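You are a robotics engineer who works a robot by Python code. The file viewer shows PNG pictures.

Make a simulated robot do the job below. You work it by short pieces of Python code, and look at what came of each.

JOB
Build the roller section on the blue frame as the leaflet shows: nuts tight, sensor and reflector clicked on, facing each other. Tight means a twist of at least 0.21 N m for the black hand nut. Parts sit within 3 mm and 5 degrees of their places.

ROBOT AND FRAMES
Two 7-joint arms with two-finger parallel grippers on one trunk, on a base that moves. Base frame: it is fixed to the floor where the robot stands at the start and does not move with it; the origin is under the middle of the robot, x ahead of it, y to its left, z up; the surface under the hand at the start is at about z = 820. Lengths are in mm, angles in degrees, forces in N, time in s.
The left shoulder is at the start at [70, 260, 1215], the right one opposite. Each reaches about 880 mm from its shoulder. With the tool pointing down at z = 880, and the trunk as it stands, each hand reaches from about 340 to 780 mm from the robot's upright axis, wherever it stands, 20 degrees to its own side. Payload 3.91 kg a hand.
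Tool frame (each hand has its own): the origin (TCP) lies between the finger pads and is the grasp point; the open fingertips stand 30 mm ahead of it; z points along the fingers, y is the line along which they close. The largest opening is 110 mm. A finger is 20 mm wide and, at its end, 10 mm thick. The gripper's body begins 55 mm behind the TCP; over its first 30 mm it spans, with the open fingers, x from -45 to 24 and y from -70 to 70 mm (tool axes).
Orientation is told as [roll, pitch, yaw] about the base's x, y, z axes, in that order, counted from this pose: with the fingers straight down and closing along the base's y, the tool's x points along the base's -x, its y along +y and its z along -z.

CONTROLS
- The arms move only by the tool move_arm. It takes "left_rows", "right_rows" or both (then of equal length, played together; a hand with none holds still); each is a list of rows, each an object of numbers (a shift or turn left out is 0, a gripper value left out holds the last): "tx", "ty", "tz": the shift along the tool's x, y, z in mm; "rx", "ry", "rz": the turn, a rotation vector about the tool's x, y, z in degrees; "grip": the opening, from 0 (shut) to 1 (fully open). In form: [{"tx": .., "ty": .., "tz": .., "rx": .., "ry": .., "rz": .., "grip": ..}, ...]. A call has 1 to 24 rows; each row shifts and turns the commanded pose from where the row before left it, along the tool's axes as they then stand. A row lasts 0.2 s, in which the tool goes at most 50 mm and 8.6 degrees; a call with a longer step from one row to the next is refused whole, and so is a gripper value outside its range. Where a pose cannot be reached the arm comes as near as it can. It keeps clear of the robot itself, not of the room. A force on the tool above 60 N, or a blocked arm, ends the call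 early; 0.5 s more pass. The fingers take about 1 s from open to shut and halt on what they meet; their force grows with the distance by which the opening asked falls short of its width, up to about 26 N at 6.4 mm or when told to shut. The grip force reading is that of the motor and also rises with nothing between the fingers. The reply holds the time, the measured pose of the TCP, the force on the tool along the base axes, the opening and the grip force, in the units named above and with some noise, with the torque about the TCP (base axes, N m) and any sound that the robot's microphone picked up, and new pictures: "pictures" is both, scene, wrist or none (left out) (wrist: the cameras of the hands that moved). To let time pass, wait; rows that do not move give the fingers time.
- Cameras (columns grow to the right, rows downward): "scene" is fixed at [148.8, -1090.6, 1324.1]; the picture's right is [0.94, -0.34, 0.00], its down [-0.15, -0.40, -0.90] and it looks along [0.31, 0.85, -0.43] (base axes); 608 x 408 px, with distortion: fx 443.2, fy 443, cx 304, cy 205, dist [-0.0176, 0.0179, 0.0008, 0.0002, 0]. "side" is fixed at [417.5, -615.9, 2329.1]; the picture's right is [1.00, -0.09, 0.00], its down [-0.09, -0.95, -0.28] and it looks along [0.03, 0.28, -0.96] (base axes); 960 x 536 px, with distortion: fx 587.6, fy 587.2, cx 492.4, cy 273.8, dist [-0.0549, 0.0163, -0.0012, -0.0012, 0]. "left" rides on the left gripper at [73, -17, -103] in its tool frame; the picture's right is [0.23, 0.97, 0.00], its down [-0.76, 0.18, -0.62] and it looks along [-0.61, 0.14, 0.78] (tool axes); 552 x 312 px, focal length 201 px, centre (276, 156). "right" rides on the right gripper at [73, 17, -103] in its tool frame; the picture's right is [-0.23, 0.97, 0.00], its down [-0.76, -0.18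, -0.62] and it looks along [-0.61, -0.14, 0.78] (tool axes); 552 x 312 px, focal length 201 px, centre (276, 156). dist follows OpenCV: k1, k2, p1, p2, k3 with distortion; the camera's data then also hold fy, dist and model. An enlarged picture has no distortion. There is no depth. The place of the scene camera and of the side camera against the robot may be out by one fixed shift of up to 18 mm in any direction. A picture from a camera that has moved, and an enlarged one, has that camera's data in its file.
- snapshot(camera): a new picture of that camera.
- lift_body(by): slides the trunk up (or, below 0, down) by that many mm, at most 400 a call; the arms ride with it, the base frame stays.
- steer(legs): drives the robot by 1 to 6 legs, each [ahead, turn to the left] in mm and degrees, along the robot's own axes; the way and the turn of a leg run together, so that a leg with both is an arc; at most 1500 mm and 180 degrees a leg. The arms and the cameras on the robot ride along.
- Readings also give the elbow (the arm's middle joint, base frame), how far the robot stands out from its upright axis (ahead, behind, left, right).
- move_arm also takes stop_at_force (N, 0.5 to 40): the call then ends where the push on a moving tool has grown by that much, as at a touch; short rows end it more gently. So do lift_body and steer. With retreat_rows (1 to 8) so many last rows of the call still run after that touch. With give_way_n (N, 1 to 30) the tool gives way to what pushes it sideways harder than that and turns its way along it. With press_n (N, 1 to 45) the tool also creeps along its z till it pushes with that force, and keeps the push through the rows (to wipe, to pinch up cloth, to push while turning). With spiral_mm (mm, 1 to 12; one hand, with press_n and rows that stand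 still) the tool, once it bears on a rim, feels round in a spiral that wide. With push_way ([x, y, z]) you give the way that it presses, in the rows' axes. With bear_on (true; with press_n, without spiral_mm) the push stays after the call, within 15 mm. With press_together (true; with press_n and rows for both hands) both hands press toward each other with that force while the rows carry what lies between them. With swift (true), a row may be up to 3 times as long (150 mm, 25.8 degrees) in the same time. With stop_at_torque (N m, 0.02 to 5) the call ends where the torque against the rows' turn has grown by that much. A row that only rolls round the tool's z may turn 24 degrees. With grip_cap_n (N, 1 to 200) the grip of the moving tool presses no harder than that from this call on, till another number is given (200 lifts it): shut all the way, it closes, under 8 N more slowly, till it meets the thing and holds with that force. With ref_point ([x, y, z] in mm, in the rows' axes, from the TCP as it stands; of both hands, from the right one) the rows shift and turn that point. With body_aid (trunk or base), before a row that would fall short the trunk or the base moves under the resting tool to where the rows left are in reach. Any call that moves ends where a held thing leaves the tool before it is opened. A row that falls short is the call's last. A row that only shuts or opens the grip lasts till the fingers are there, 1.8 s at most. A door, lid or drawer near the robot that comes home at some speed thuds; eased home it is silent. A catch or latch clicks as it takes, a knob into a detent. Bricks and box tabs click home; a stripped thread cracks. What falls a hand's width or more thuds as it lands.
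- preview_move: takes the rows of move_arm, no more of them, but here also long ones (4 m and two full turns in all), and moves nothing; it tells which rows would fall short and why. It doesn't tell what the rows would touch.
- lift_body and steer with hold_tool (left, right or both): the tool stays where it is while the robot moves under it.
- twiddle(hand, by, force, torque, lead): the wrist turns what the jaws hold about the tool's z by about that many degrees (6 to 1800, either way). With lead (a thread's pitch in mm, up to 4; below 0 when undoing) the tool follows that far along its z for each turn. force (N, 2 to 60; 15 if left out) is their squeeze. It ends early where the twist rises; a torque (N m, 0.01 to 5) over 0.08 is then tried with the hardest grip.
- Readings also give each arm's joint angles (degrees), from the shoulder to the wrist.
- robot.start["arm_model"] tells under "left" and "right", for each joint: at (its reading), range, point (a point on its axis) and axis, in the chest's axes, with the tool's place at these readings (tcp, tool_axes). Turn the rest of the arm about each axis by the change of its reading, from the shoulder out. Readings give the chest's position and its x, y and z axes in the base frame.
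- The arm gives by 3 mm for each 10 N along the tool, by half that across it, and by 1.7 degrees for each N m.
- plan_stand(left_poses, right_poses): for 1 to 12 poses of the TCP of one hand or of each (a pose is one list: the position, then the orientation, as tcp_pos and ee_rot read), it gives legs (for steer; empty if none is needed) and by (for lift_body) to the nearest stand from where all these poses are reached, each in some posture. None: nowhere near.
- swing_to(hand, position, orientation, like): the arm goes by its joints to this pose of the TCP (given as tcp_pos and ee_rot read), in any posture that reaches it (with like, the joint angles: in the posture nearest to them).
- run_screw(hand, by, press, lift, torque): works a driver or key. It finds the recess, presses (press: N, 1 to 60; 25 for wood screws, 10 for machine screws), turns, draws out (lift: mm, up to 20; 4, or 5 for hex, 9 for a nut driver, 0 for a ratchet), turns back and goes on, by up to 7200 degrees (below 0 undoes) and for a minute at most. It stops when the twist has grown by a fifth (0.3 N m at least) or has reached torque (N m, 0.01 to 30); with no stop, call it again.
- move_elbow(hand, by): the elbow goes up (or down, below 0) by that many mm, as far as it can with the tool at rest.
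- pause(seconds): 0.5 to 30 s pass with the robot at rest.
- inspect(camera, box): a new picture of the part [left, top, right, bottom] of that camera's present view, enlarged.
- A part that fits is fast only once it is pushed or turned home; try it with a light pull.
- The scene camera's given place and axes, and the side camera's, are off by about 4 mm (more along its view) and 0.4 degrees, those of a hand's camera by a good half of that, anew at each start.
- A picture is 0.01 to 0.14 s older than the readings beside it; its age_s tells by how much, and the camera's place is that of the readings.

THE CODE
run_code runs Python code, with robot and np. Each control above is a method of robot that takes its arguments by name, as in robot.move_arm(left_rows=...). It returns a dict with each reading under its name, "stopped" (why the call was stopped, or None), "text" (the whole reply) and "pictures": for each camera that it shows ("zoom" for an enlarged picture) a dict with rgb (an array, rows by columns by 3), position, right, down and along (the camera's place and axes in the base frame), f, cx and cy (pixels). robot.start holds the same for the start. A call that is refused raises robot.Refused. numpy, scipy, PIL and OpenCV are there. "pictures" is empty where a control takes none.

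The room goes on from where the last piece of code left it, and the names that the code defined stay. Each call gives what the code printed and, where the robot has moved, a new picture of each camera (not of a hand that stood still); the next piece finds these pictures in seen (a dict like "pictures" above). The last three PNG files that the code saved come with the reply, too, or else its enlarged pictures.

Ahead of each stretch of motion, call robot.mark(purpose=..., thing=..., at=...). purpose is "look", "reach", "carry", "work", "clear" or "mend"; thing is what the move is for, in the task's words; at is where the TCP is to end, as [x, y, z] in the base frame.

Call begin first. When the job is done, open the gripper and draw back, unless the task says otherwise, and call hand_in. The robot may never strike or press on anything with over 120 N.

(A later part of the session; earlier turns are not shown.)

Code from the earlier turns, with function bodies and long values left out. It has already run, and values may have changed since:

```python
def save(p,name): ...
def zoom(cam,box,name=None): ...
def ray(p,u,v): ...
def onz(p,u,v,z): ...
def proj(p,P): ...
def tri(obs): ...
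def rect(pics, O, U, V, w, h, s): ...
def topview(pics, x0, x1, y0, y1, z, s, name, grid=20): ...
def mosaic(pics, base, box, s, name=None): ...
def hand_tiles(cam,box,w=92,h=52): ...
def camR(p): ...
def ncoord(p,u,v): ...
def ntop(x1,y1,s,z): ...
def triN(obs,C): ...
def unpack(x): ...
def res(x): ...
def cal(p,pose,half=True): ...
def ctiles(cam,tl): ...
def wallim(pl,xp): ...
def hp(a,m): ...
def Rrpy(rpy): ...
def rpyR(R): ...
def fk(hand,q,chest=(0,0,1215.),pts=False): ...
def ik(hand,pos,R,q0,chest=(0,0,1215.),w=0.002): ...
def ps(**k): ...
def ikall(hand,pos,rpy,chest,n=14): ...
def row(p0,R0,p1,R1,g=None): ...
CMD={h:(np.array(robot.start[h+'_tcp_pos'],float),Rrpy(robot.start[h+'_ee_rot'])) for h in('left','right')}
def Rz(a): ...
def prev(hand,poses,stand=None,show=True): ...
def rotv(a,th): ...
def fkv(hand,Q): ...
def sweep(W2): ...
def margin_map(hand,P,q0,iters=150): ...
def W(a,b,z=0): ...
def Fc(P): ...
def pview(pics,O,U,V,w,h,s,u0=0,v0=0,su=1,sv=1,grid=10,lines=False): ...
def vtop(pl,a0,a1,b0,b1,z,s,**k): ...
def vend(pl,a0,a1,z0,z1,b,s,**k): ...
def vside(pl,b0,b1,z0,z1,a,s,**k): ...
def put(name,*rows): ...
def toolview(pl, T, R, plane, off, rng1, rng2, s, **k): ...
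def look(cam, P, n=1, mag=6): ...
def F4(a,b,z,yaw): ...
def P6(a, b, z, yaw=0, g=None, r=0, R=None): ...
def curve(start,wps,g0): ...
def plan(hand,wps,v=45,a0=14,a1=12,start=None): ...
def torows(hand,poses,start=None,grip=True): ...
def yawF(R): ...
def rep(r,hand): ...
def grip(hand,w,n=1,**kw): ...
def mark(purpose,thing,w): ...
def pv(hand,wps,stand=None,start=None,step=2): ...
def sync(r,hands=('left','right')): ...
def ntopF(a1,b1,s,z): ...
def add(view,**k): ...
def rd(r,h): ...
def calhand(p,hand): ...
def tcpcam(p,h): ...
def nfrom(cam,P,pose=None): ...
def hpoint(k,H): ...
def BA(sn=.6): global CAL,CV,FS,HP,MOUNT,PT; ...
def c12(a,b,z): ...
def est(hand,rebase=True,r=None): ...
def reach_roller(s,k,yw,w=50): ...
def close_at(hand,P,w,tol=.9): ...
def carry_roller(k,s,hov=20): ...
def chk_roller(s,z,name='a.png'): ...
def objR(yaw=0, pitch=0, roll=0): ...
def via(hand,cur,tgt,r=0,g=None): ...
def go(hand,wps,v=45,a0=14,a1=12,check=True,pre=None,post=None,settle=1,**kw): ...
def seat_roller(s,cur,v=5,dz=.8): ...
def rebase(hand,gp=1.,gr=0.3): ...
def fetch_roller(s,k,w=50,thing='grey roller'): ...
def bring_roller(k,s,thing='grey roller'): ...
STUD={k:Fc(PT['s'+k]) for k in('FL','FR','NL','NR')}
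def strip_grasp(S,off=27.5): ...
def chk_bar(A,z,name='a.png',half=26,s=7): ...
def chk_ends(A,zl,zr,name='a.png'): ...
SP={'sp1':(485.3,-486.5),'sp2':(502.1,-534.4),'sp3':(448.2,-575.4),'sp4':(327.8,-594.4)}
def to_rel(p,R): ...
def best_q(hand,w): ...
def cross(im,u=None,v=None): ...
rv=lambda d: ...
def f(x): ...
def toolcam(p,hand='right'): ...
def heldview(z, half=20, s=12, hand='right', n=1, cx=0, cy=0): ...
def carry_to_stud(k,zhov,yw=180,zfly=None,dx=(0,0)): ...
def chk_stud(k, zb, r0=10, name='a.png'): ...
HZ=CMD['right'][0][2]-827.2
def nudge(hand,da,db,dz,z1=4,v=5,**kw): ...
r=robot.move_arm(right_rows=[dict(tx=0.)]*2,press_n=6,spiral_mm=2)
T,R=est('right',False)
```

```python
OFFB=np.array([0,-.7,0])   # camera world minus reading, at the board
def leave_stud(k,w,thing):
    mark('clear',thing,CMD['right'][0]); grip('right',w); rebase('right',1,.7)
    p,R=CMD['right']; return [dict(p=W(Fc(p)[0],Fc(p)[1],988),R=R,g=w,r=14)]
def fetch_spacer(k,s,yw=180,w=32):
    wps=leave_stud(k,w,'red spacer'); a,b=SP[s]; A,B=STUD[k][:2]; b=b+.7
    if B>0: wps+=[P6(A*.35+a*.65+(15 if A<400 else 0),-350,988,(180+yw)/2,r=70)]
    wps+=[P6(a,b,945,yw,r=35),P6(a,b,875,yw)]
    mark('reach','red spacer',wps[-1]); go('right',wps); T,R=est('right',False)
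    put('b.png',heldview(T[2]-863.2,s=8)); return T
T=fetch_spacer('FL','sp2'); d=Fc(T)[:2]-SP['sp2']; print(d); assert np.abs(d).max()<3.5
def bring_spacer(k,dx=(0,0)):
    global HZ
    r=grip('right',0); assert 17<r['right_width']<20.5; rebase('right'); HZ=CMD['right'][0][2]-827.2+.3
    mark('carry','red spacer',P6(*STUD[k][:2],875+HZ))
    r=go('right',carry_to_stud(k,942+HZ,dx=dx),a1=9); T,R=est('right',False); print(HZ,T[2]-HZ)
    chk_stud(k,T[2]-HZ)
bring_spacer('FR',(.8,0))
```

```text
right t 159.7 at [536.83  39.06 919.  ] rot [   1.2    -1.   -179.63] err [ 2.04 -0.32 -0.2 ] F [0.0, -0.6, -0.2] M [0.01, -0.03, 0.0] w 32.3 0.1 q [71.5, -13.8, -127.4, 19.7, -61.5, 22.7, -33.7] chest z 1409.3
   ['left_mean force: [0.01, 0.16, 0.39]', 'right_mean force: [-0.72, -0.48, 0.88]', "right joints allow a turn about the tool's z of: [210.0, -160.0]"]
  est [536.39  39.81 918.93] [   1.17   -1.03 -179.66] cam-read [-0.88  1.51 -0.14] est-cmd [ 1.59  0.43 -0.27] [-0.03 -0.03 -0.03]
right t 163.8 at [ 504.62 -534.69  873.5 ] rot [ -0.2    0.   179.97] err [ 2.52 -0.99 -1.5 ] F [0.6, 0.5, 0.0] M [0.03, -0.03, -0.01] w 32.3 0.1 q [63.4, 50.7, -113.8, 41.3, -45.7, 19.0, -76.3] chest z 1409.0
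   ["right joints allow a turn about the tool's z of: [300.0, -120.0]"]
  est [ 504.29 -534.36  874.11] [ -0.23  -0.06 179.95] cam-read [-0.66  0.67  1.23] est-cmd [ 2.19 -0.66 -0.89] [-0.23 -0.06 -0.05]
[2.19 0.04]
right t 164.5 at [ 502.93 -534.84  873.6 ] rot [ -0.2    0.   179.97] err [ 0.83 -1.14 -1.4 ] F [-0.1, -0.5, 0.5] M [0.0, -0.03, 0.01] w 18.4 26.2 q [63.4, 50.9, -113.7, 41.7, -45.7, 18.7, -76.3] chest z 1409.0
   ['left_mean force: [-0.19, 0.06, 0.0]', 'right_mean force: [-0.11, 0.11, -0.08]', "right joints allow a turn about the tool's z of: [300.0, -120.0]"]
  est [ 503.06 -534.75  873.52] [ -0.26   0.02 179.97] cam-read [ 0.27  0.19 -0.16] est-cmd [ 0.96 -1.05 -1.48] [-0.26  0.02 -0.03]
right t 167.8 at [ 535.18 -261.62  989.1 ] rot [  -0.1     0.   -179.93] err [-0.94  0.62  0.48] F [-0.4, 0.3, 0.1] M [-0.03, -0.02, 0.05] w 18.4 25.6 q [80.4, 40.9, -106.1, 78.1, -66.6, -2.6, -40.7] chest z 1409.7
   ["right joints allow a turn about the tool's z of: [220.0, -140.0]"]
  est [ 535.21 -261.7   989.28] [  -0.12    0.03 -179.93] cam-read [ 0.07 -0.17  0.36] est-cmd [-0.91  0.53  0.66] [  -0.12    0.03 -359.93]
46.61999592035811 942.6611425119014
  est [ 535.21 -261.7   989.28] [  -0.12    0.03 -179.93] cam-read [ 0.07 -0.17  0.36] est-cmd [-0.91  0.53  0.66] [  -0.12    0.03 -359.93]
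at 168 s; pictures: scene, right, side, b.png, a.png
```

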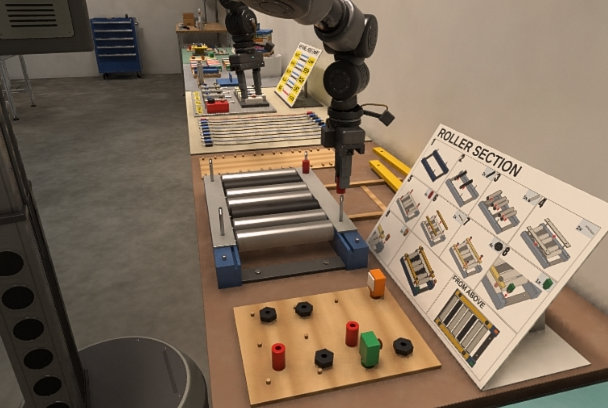

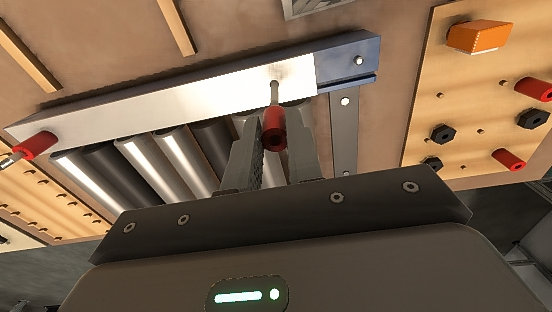

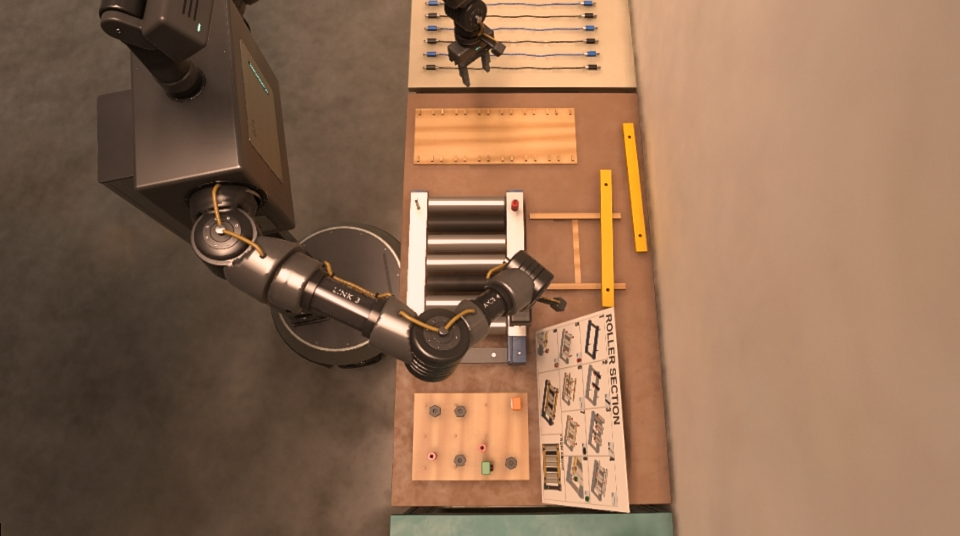

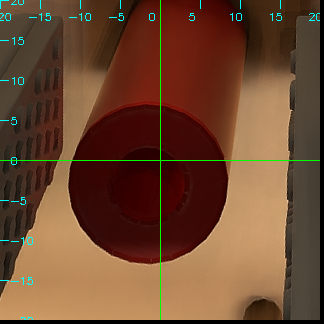

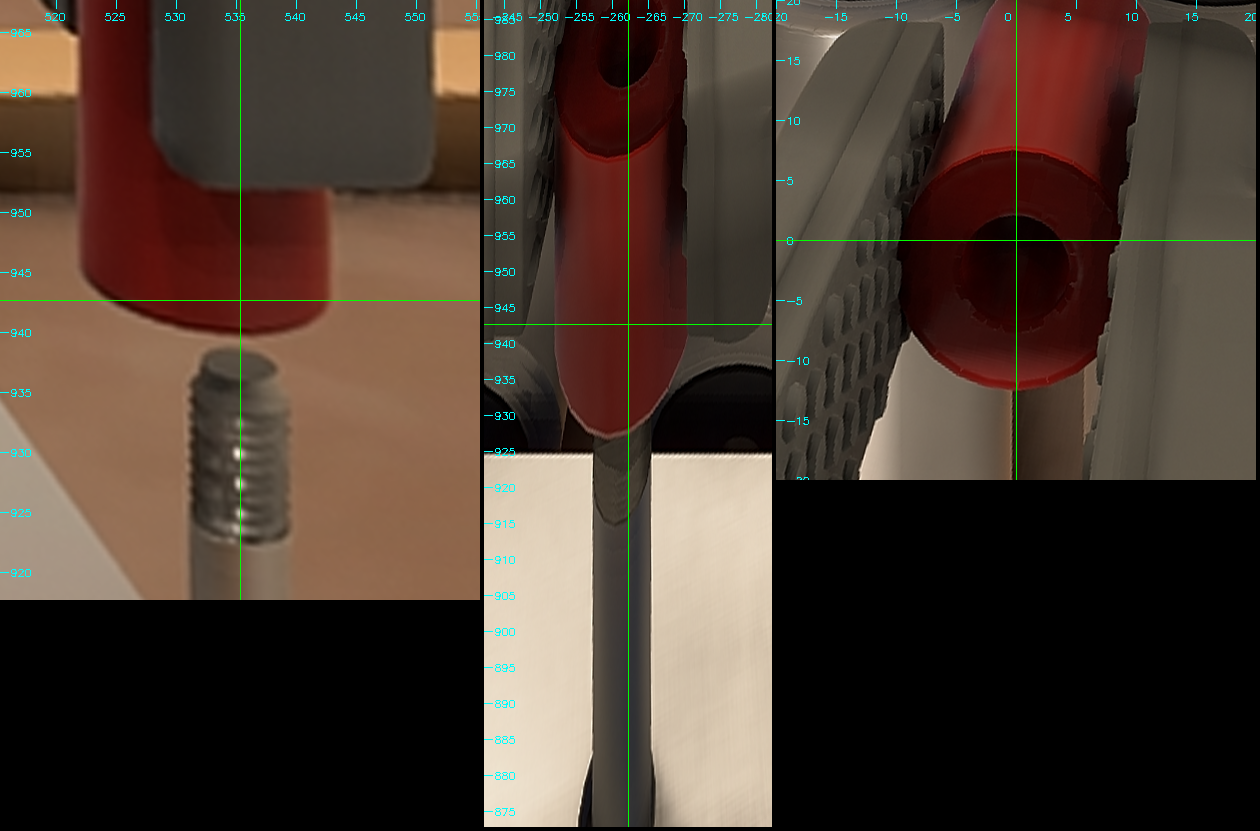

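```python
r=nudge('right',2.8,.3,-69,z1=4,stop_at_force=4); T,R=est('right',False); print(T[2]-HZ+1.5)
tl=chk_stud('FR',T[2]-HZ+1.5)
```

```text
right t 169.7 at [ 538.69 -262.72  968.4 ] rot [  -0.2    -0.1  -179.93] err [-0.23 -0.78 48.78] F [0.0, 0.1, 0.1] M [0.03, 0.01, 0.02] w 18.3 26.1 q [78.2, 39.7, -106.4, 74.6, -64.5, -2.4, -42.7] chest z 1409.6
STOPPED stopped in row 7 (right hand): the force on the tool changed by as much as was asked; the commanded pose now lies on the row's line, as far along as the tool got
   ["right joints allow a turn about the tool's z of: [220.0, -140.0]", "stopped in row 7 (right hand): the force on the tool changed by as much as was asked; the commanded pose now lies on the row's line, as far along as the tool got"]
  est [ 538.34 -262.13  968.46] [  -0.21   -0.07 -179.95] cam-read [-0.7   1.17  0.11] est-cmd [-0.35  0.59  0.06] [-0.01  0.03 -0.02]
923.3372574675419
  est [ 538.34 -262.13  968.46] [  -0.21   -0.07 -179.95] cam-read [-0.7   1.17  0.11] est-cmd [-0.35  0.59  0.06] [-0.01  0.03 -0.02]
at 170 s; pictures: scene, right, side, a.png
```

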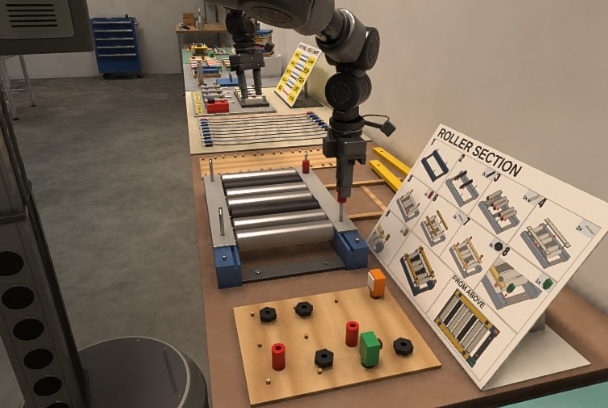

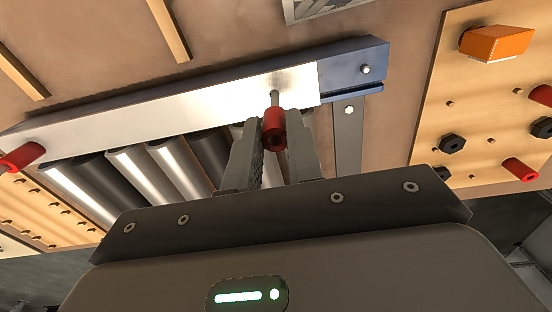

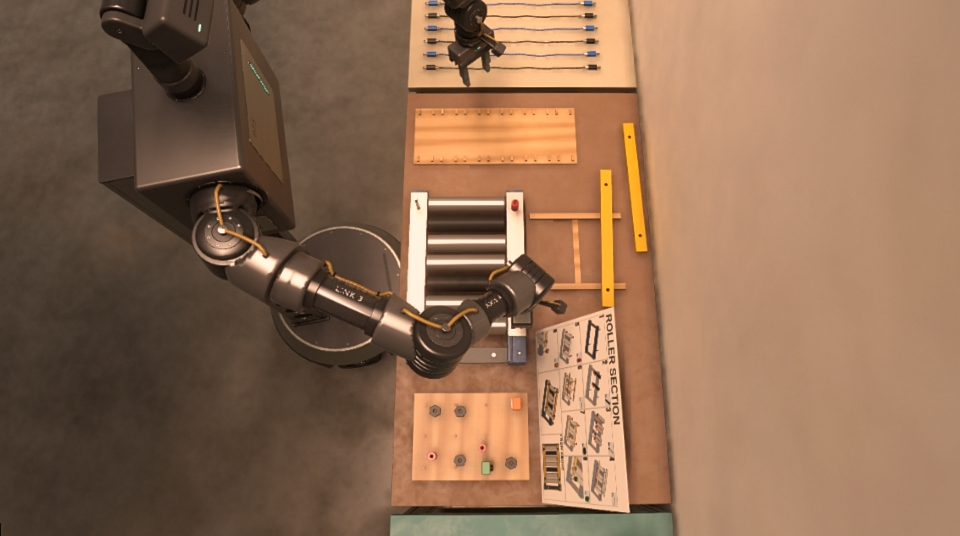

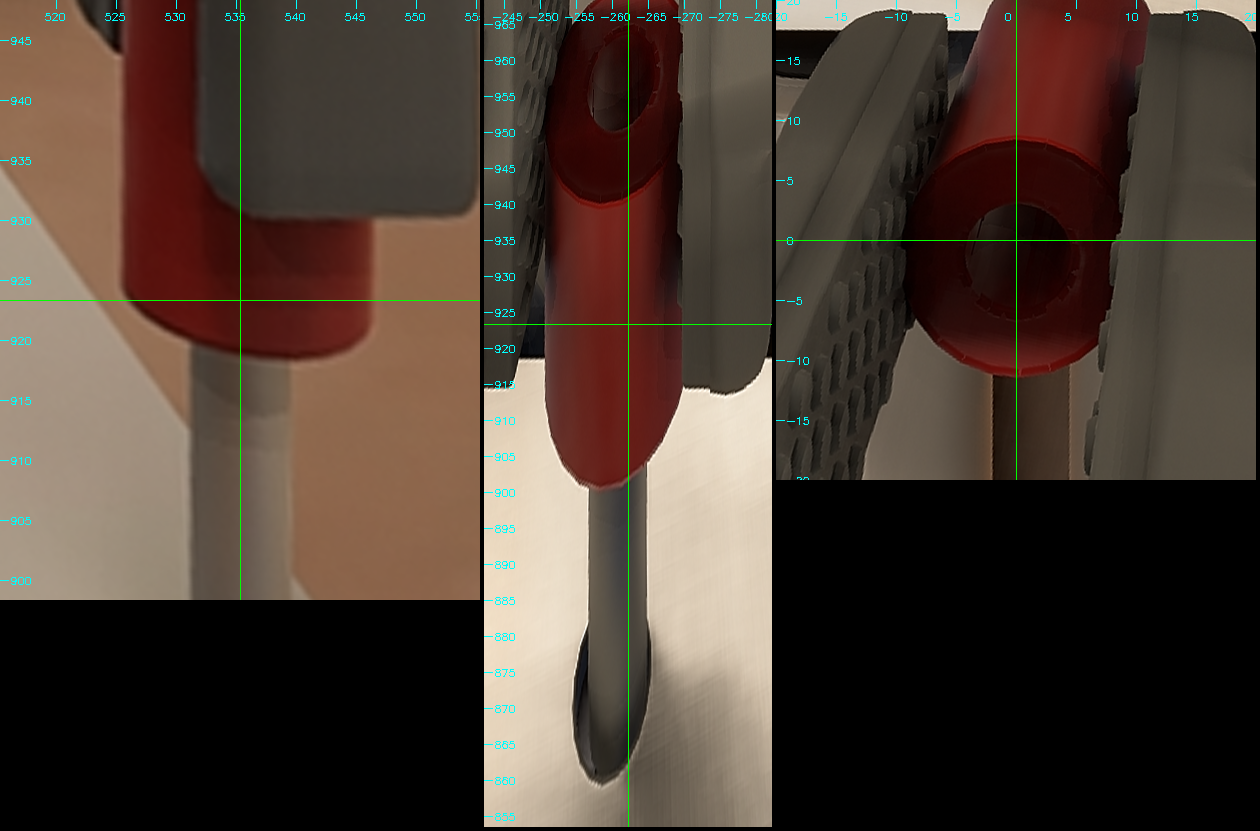

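```python
def sweep(hand,da,db,total,L=1.3,pre=1.0,f=8):
    # da,db: offset of the part from the stud
    p,R=CMD[hand]; u=-np.array([da,db])/np.hypot(da,db)*L
    st=[(0,0,-pre*.6)]+[(u[0]/4,u[1]/4,-pre*.2)]*4+[(0,0,-.6),(-u[0]*.2,-u[1]*.2,-2),(-u[0]*.2,-u[1]*.2,-3.5)]
    rest=total+sum(s[2] for s in st); n=int(np.ceil((rest-4)/5))
    st+=[(0,0,-(rest-4)/n)]*n+[(0,0,-2.8),(0,0,-1.2),(0,0,0)]
    r=robot.move_arm(**{hand+'_rows':[row(p,R,p+W(*s),R) for s in st]},stop_at_force=f)
    CMD[hand]=(p+W(*np.sum(st,0)),R); rep(r,hand)
    if r['stopped']: CMD[hand]=rd(r,hand)
    return r
r=sweep('right',.48,-.28,48.3); T,R=est('right',False); print(T[2]-HZ+1.5)
tl=chk_stud('FR',T[2]-HZ+1.5)
```

```text
right t 172.0 at [ 537.72 -262.    969.4 ] rot [  -0.1     0.   -179.93] err [-0.29  0.33 49.3 ] F [-0.5, 0.1, 0.4] M [0.02, 0.02, 0.0] w 18.3 25.8 q [78.2, 39.6, -106.3, 74.7, -64.6, -2.6, -42.6] chest z 1409.6
STOPPED stopped in row 9 (right hand): the force on the tool changed by as much as was asked; the commanded pose now lies on the row's line, as far along as the tool got
   ["right joints allow a turn about the tool's z of: [220.0, -140.0]", "stopped in row 9 (right hand): the force on the tool changed by as much as was asked; the commanded pose now lies on the row's line, as far along as the tool got"]
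  est [ 537.67 -261.29  969.75] [  -0.12    0.02 -179.97] cam-read [-0.09  1.41  0.7 ] est-cmd [-0.05  0.71  0.35] [-0.02  0.02 -0.04]
924.6292971629929
  est [ 537.67 -261.29  969.75] [  -0.12    0.02 -179.97] cam-read [-0.09  1.41  0.7 ] est-cmd [-0.05  0.71  0.35] [-0.02  0.02 -0.04]
at 172 s; pictures: scene, side, a.png
```

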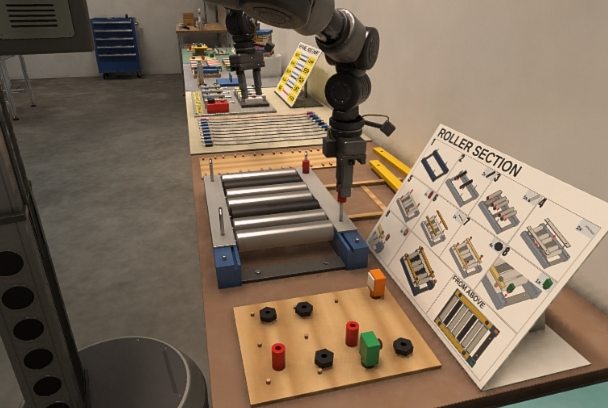

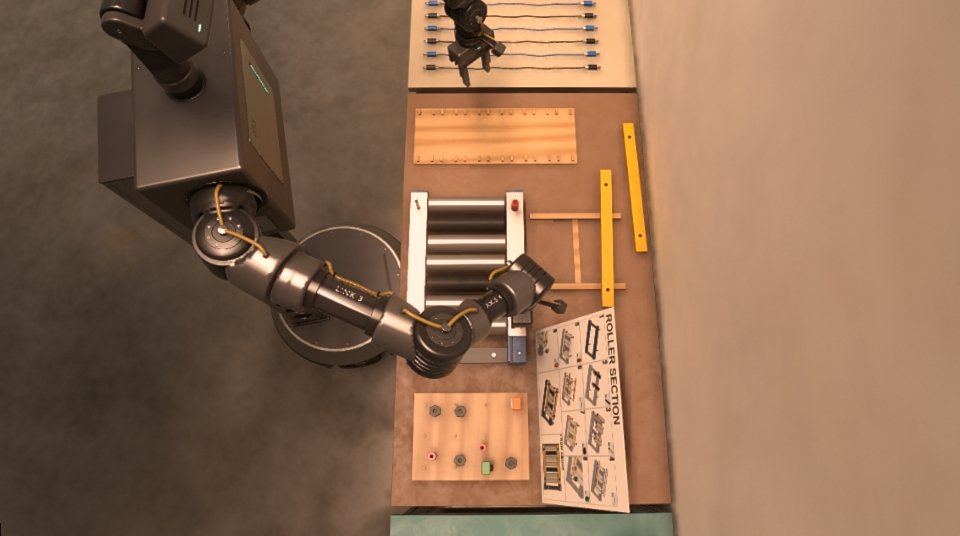

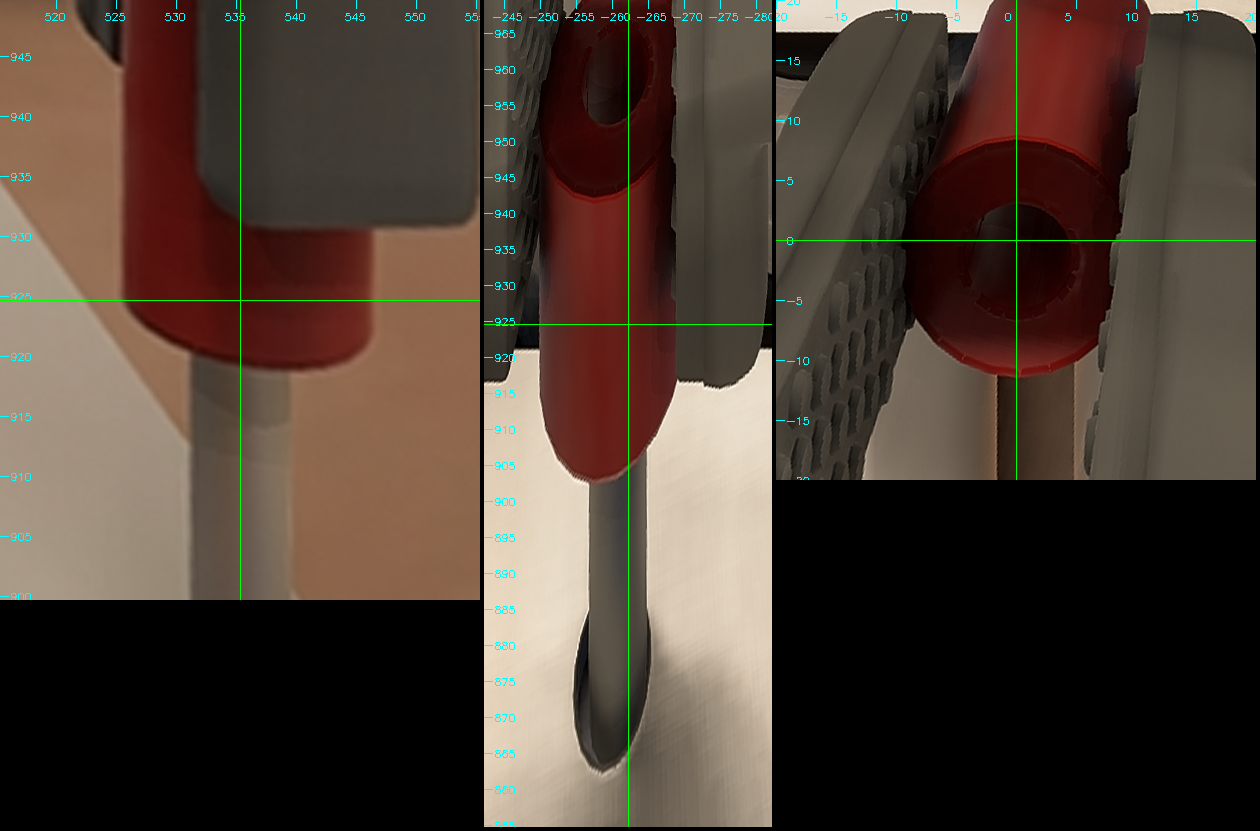

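```python
def feel(hand='right',n=10,s=2):
    r=robot.move_arm(**{hand+'_rows':[dict(tx=0.)]*2},press_n=n,spiral_mm=s); rep(r,hand); CMD[hand]=rd(r,hand); return r
mark('work','red spacer',P6(*STUD['FR'][:2],875+HZ))
r=feel(); T,R=est('right',False); print(T[2]-HZ+1.5)
tl=chk_stud('FR',T[2]-HZ+1.5)
```

```text
right t 178.2 at [ 537.41 -260.72  921.  ] rot [  -0.5    -0.1  -179.83] err [ -0.31   1.28 -48.4 ] F [-0.9, 0.1, 2.2] M [0.01, 0.06, 0.01] w 18.2 26.2 q [72.9, 36.7, -107.1, 67.2, -59.4, -2.2, -46.5] chest z 1409.6
STOPPED stopped in row 2 (right hand): it sank and bears again, or is held from two sides; the commanded pose is now the measured one
   ['left_mean force: [-0.08, -0.08, -0.07]', 'right_mean force: [-0.28, 0.47, 3.74]', "right joints allow a turn about the tool's z of: [240.0, -140.0]", 'the right tool went since the first touch: [0.3, -0.5, -49.1]', 'stopped in row 2 (right hand): it sank and bears again, or is held from two sides; the commanded pose is now the measured one']
  est [ 537.51 -260.76  921.07] [  -0.54   -0.08 -179.87] cam-read [ 0.21 -0.07  0.15] est-cmd [ 0.11 -0.03  0.07] [-0.04  0.02 -0.04]
875.9545900384422
  est [ 537.51 -260.76  921.07] [  -0.54   -0.08 -179.87] cam-read [ 0.21 -0.07  0.15] est-cmd [ 0.11 -0.03  0.07] [-0.04  0.02 -0.04]
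at 178 s; pictures: scene, right, side, a.png
```

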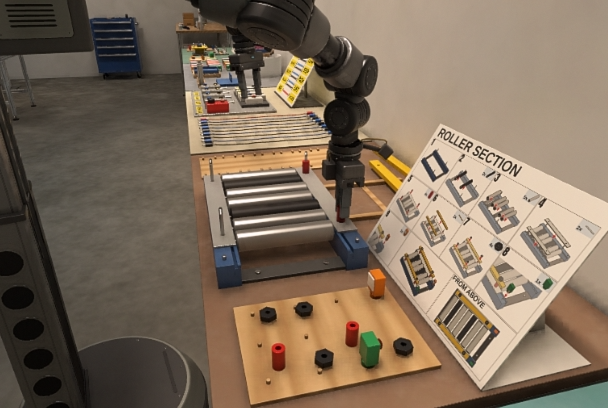

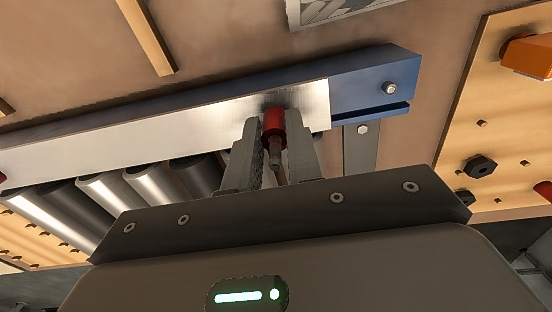

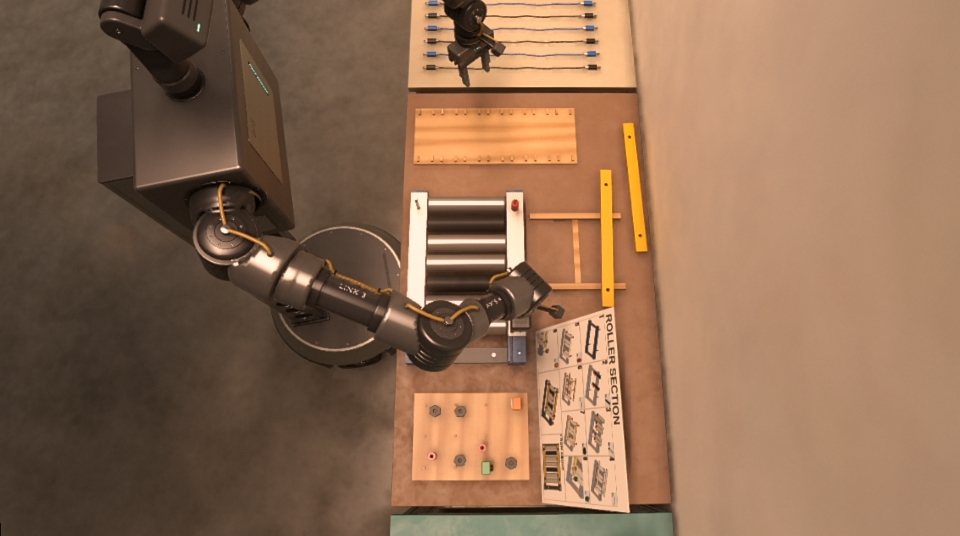

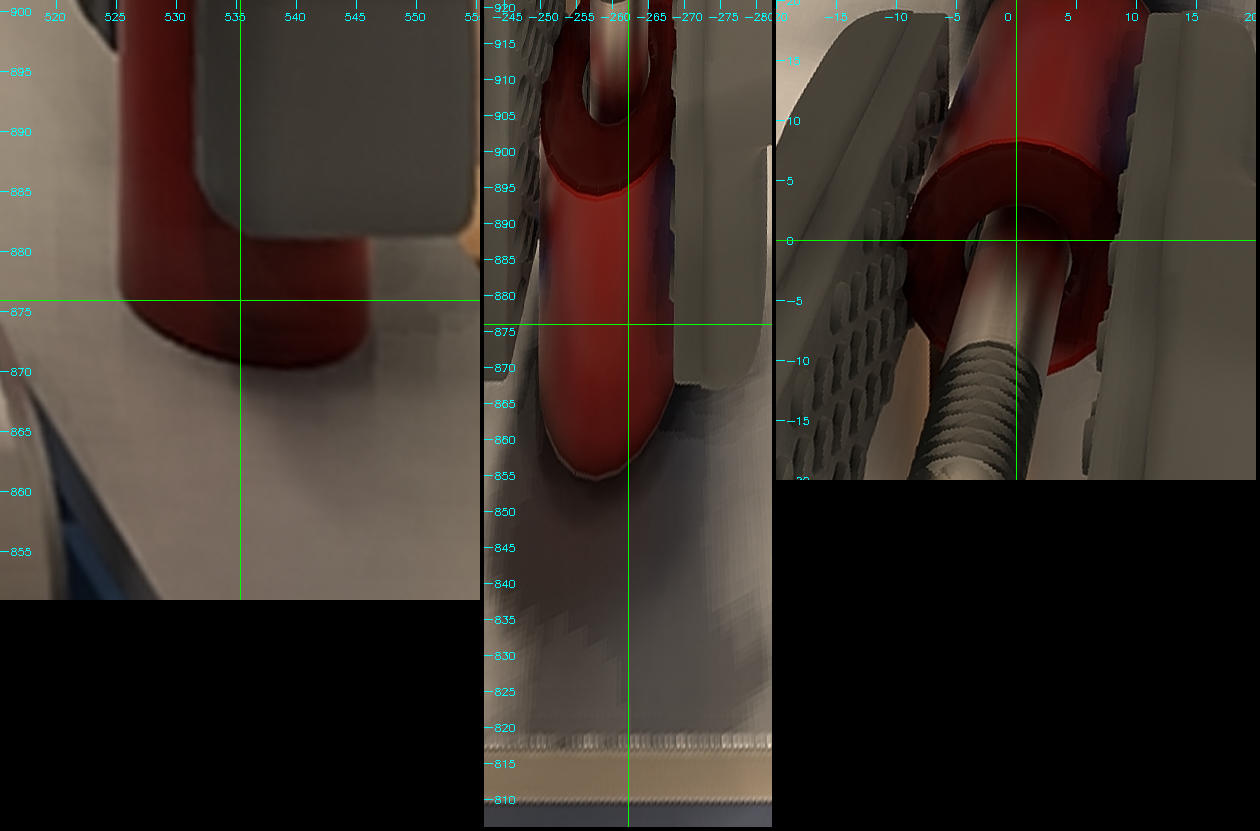

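```python
def fetch_spacer(k,s,yw=180,w=32,comp=(0,0)):
    wps=leave_stud(k,w,'red spacer'); a,b=SP[s]; A,B=STUD[k][:2]; b=b+.7+comp[1]; a+=comp[0]
    if B>0: wps+=[P6(A*.35+a*.65+(15 if A<400 else 0),-350,988,(180+yw)/2,r=70)]
    wps+=[P6(a,b,950,yw,r=35),P6(a,b,876,yw)]
    mark('reach','red spacer',wps[-1]); go('right',wps); T,R=est('right',False)
    put('b.png',heldview(T[2]-863.2,s=8)); return T
T=fetch_spacer('FR','sp3',140,comp=(-1,0)); d=Fc(T)[:2]-SP['sp3']; print(d); assert np.abs(d).max()<3.5
bring_spacer('NL',(.8,0))
```

```text
right t 178.9 at [ 538.57 -261.42  919.4 ] rot [  -0.5    -0.1  -179.83] err [ 1.17 -0.7  -1.6 ] F [0.2, 0.9, 0.9] M [-0.04, 0.03, 0.0] w 32.3 0.0 q [72.8, 36.6, -107.1, 66.8, -59.2, -2.0, -46.7] chest z 1409.8
   ['left_mean force: [0.07, 0.29, 0.2]', 'right_mean force: [-0.53, 0.15, 0.37]', "right joints allow a turn about the tool's z of: [240.0, -140.0]"]
  est [ 538.26 -261.56  919.7 ] [  -0.49   -0.07 -179.89] cam-read [-0.63 -0.27  0.59] est-cmd [ 0.85 -0.83 -1.3 ] [ 0.01  0.03 -0.06]
right t 182.4 at [ 446.59 -574.97  875.7 ] rot [  0.2   -0.1  140.27] err [-0.61 -0.27 -0.3 ] F [-0.4, 0.4, 0.0] M [0.02, 0.0, -0.02] w 32.3 0.1 q [58.7, 61.8, -105.7, 53.2, -45.8, 11.9, -40.3] chest z 1407.2
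   ["right joints allow a turn about the tool's z of: [360.0, -150.0]"]
  est [ 446.29 -575.8   875.66] [  0.16  -0.15 140.23] cam-read [-0.6  -1.66 -0.08] est-cmd [-0.91 -1.1  -0.34] [ 0.16 -0.15  0.23]
[-1.91 -0.4 ]
right t 183.1 at [ 446.76 -574.56  875.4 ] rot [  0.    -0.2  140.07] err [-0.44  0.14 -0.6 ] F [-0.1, 0.0, 0.1] M [-0.02, 0.0, 0.0] w 18.1 26.1 q [58.7, 61.7, -105.6, 53.1, -45.8, 11.9, -40.0] chest z 1407.2
   ['left_mean force: [0.24, 0.39, 0.27]', 'right_mean force: [-0.09, 0.17, -0.03]', "right joints allow a turn about the tool's z of: [360.0, -150.0]"]
  est [ 446.73 -574.93  875.31] [  0.07  -0.16 140.06] cam-read [-0.04 -0.74 -0.19] est-cmd [-0.47 -0.23 -0.69] [ 0.07 -0.16  0.06]
right t 187.6 at [282.27  40.31 989.5 ] rot [ -0.1    0.2  179.97] err [ 2.1   1.63 -0.91] F [-0.8, 0.1, 0.6] M [-0.05, -0.03, -0.01] w 18.1 26.3 q [83.9, -1.0, -116.9, 109.1, -66.3, -14.4, 30.2] chest z 1406.8
   ["right joints allow a turn about the tool's z of: [140.0, -210.0]"]
  est [281.57  40.59 989.87] [ -0.14   0.15 179.98] cam-read [-1.41  0.56  0.73] est-cmd [ 1.39  1.91 -0.54] [-0.14  0.15 -0.02]
48.4057756158973 941.4616677029726
  est [281.57  40.59 989.87] [ -0.14   0.15 179.98] cam-read [-1.41  0.56  0.73] est-cmd [ 1.39  1.91 -0.54] [-0.14  0.15 -0.02]
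at 188 s; pictures: scene, right, side, b.png, a.png
```

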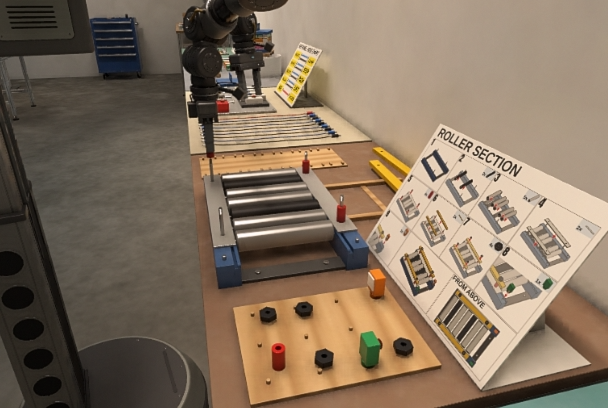

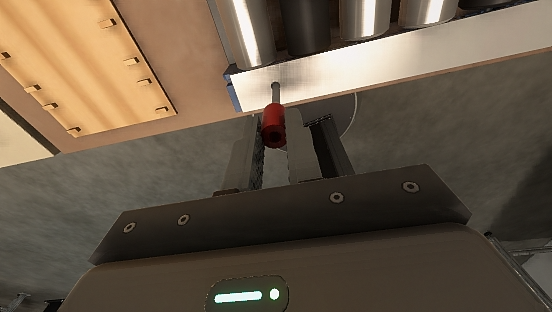

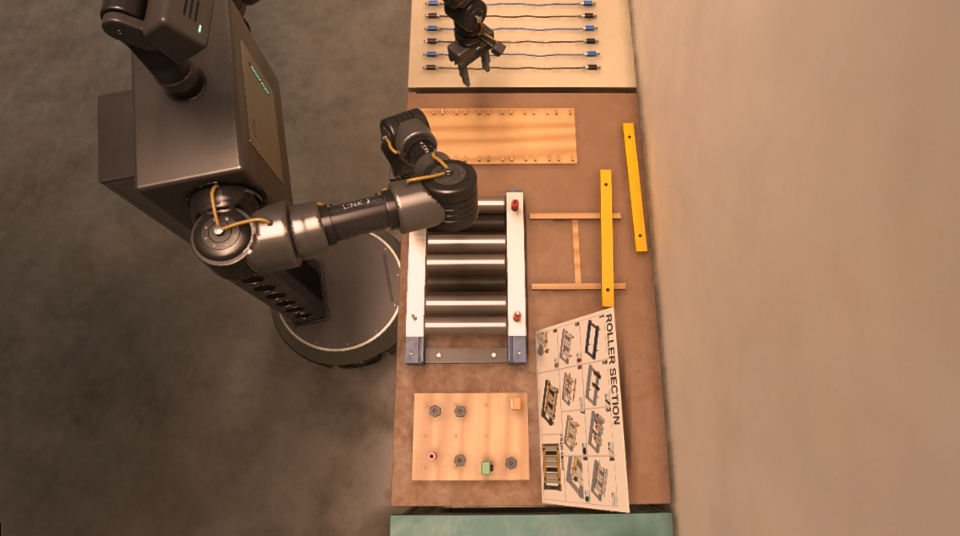

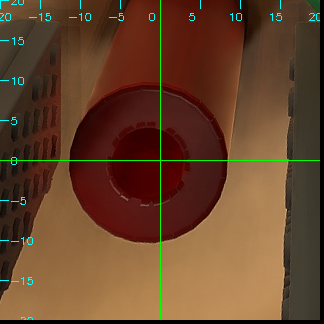

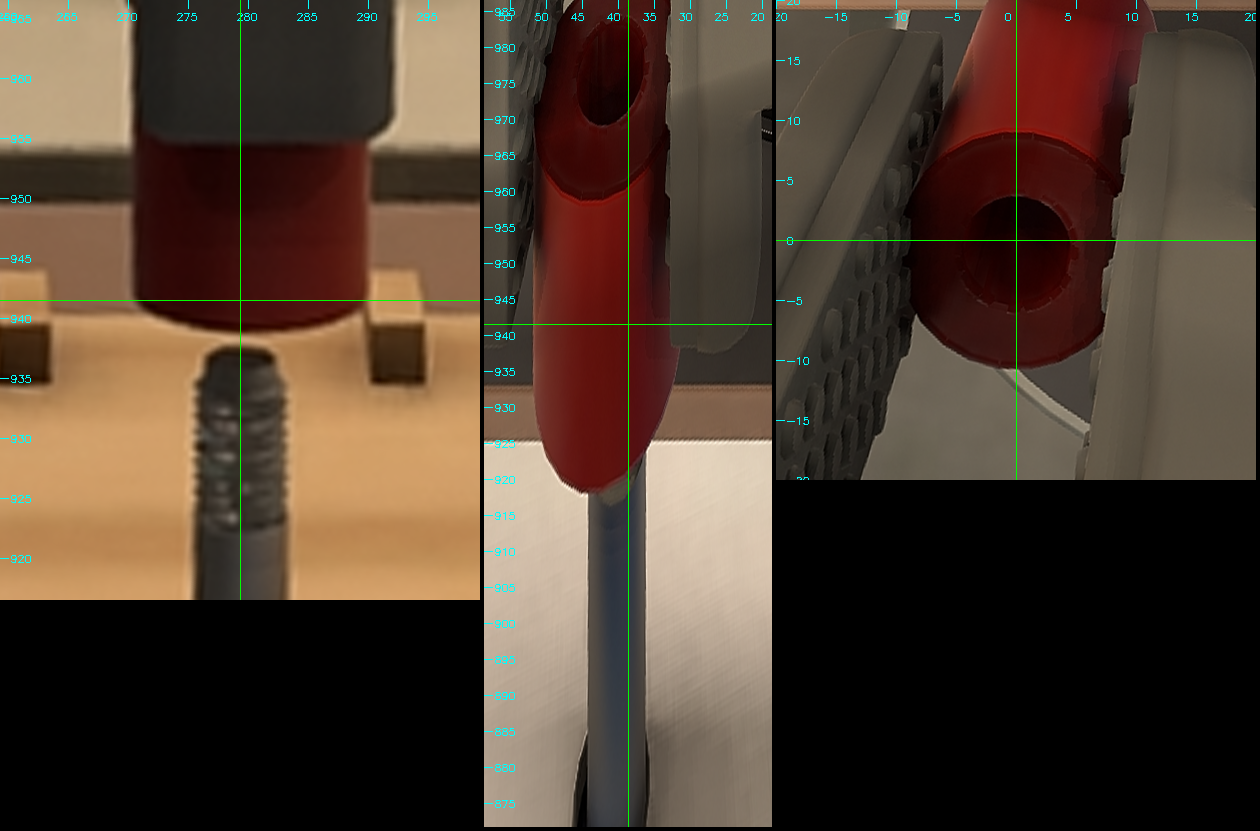

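```python
def seat_spacer(k,da,db,zb):
    r=nudge('right',-da,-db,-(zb-875.2),z1=3,stop_at_force=4)
    if r['stopped'] and r['right_tcp_pos'][2]-HZ>880:
        mark('work','red spacer',P6(*STUD[k][:2],875+HZ)); r=feel()
    T,R=est('right',False); print(T[2]-HZ); chk_stud(k,T[2]-HZ)
seat_spacer('NL',.85,1.15,942.3)
```

```text
right t 189.4 at [279.59  38.77 972.8 ] rot [ -0.1    0.1  179.97] err [ 0.27  1.24 49.49] F [0.4, -0.6, -0.6] M [0.0, 0.0, -0.03] w 18.1 26.1 q [81.7, -1.1, -118.0, 107.2, -65.4, -16.0, 28.6] chest z 1406.7
STOPPED stopped in row 6 (right hand): the force on the tool changed by as much as was asked; the commanded pose now lies on the row's line, as far along as the tool got
   ["right joints allow a turn about the tool's z of: [140.0, -210.0]", "stopped in row 6 (right hand): the force on the tool changed by as much as was asked; the commanded pose now lies on the row's line, as far along as the tool got"]
right t 195.9 at [279.89  40.   924.  ] rot [  0.1   -0.3  179.97] err [  0.29   1.23 -48.8 ] F [-0.4, -0.7, 0.1] M [0.01, -0.01, -0.02] w 18.1 26.6 q [75.9, -1.5, -120.7, 99.7, -62.2, -18.6, 22.1] chest z 1406.6
STOPPED stopped in row 2 (right hand): it sank and bears again, or is held from two sides; the commanded pose is now the measured one
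   ['left_mean force: [0.03, 0.02, 0.06]', 'right_mean force: [0.0, 0.21, 3.43]', "right joints allow a turn about the tool's z of: [150.0, -200.0]", 'the right tool went since the first touch: [1.2, 0.8, -48.9]', 'stopped in row 2 (right hand): it sank and bears again, or is held from two sides; the commanded pose is now the measured one']
  est [279.95  39.7  923.75] [  0.11  -0.28 179.94] cam-read [ 0.14 -0.6  -0.49] est-cmd [ 0.07 -0.3  -0.25] [ 0.01  0.02 -0.03]
875.3474808531848
  est [279.95  39.7  923.75] [  0.11  -0.28 179.94] cam-read [ 0.14 -0.6  -0.49] est-cmd [ 0.07 -0.3  -0.25] [ 0.01  0.02 -0.03]
at 196 s; pictures: scene, right, side, a.png
```

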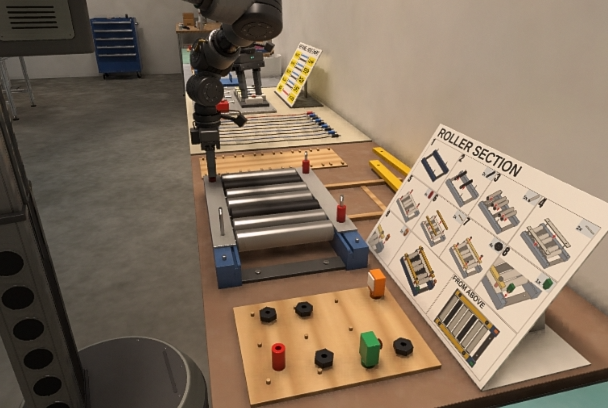

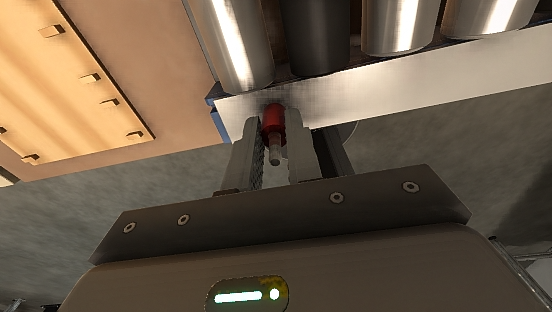

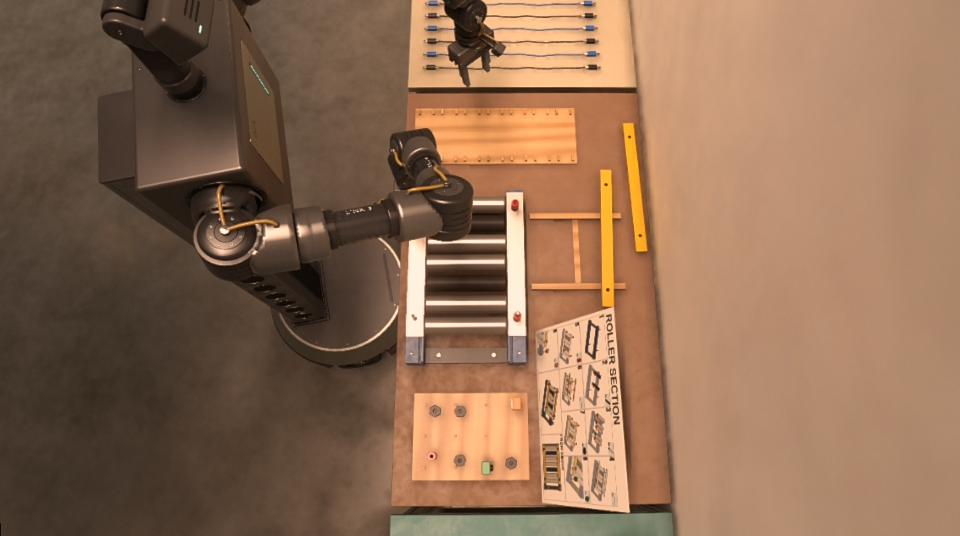

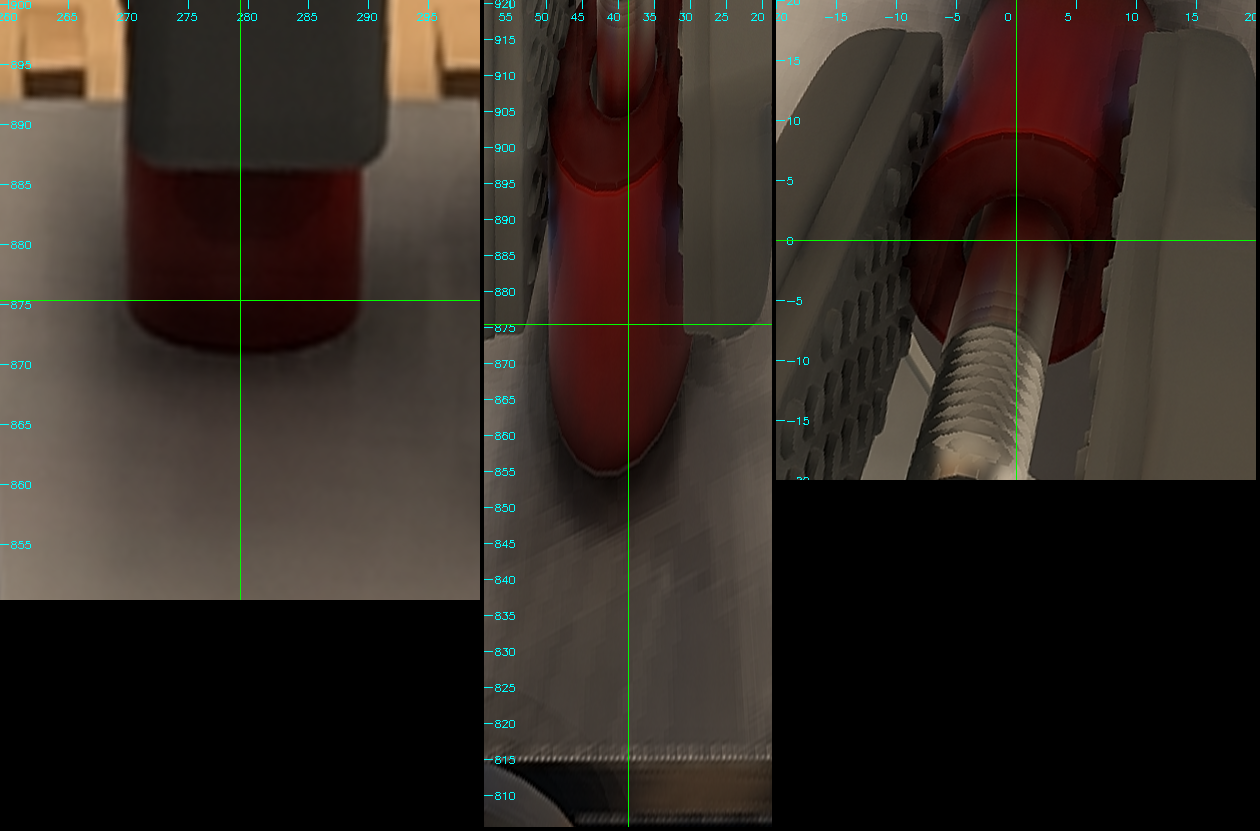

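```python
T=fetch_spacer('NL','sp4',180,comp=(0,0)); d=Fc(T)[:2]-SP['sp4']; print(d); assert np.abs(d).max()<3.5
bring_spacer('NR',(0,0))
```

```text
right t 196.4 at [280.17  40.22 923.9 ] rot [  0.1   -0.3  179.87] err [ 0.28  0.23 -0.1 ] F [0.6, -0.3, -0.8] M [-0.01, 0.01, -0.02] w 31.7 0.1 q [75.9, -1.5, -120.7, 99.5, -62.2, -18.6, 22.0] chest z 1406.8
   ['left_mean force: [-0.17, 0.15, 0.25]', 'right_mean force: [0.21, 0.14, -0.06]', "right joints allow a turn about the tool's z of: [150.0, -200.0]"]
  est [280.28  39.93 923.61] [  0.11  -0.29 179.89] cam-read [ 0.22 -0.59 -0.58] est-cmd [ 0.39 -0.07 -0.39] [ 0.01  0.01 -0.08]
right t 201.0 at [ 329.38 -594.9   874.  ] rot [  0.     0.1  179.97] err [ 1.58 -1.2  -2.  ] F [-0.5, -0.2, -0.3] M [0.01, -0.01, 0.0] w 31.7 0.0 q [63.4, 76.4, -124.5, 78.8, -29.2, 3.7, -71.7] chest z 1408.9
   ["right joints allow a turn about the tool's z of: [250.0, -100.0]"]
  est [ 329.   -593.57  874.56] [ -0.08   0.18 179.94] cam-read [-0.76  2.66  1.12] est-cmd [ 1.2   0.13 -1.44] [-0.08  0.18 -0.06]
[1.2  0.83]
right t 201.8 at [ 329.15 -594.62  875.4 ] rot [  0.     0.1  179.97] err [ 1.35 -0.92 -0.6 ] F [-0.5, 0.0, -0.1] M [0.03, 0.01, -0.01] w 18.5 25.6 q [63.3, 76.4, -124.5, 78.9, -29.1, 3.7, -71.6] chest z 1408.9
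   ['left_mean force: [-0.09, -0.21, -0.01]', 'right_mean force: [-0.33, 0.35, 0.06]', "right joints allow a turn about the tool's z of: [250.0, -100.0]"]
  est [ 328.19 -594.8   875.48] [ -0.05   0.16 179.98] cam-read [-1.93 -0.36  0.16] est-cmd [ 0.39 -1.1  -0.52] [-0.05  0.16 -0.02]
right t 205.1 at [ 277.58 -259.03  991.  ] rot [  0.1    0.1  179.97] err [-1.65  2.86  0.42] F [-0.6, 0.2, 0.5] M [-0.02, 0.04, 0.0] w 18.5 26.1 q [76.0, 52.6, -114.6, 134.9, -69.1, -31.1, 0.1] chest z 1407.3
   ["right joints allow a turn about the tool's z of: [170.0, -170.0]"]
  est [ 277.85 -258.68  990.6 ] [ -0.     0.14 179.98] cam-read [ 0.53  0.68 -0.79] est-cmd [-1.38  3.2   0.03] [-0.    0.14 -0.02]
48.57770547341026 942.0257380451004
  est [ 277.85 -258.68  990.6 ] [ -0.     0.14 179.98] cam-read [ 0.53  0.68 -0.79] est-cmd [-1.38  3.2   0.03] [-0.    0.14 -0.02]
at 205 s; pictures: scene, right, side, b.png, a.png
```

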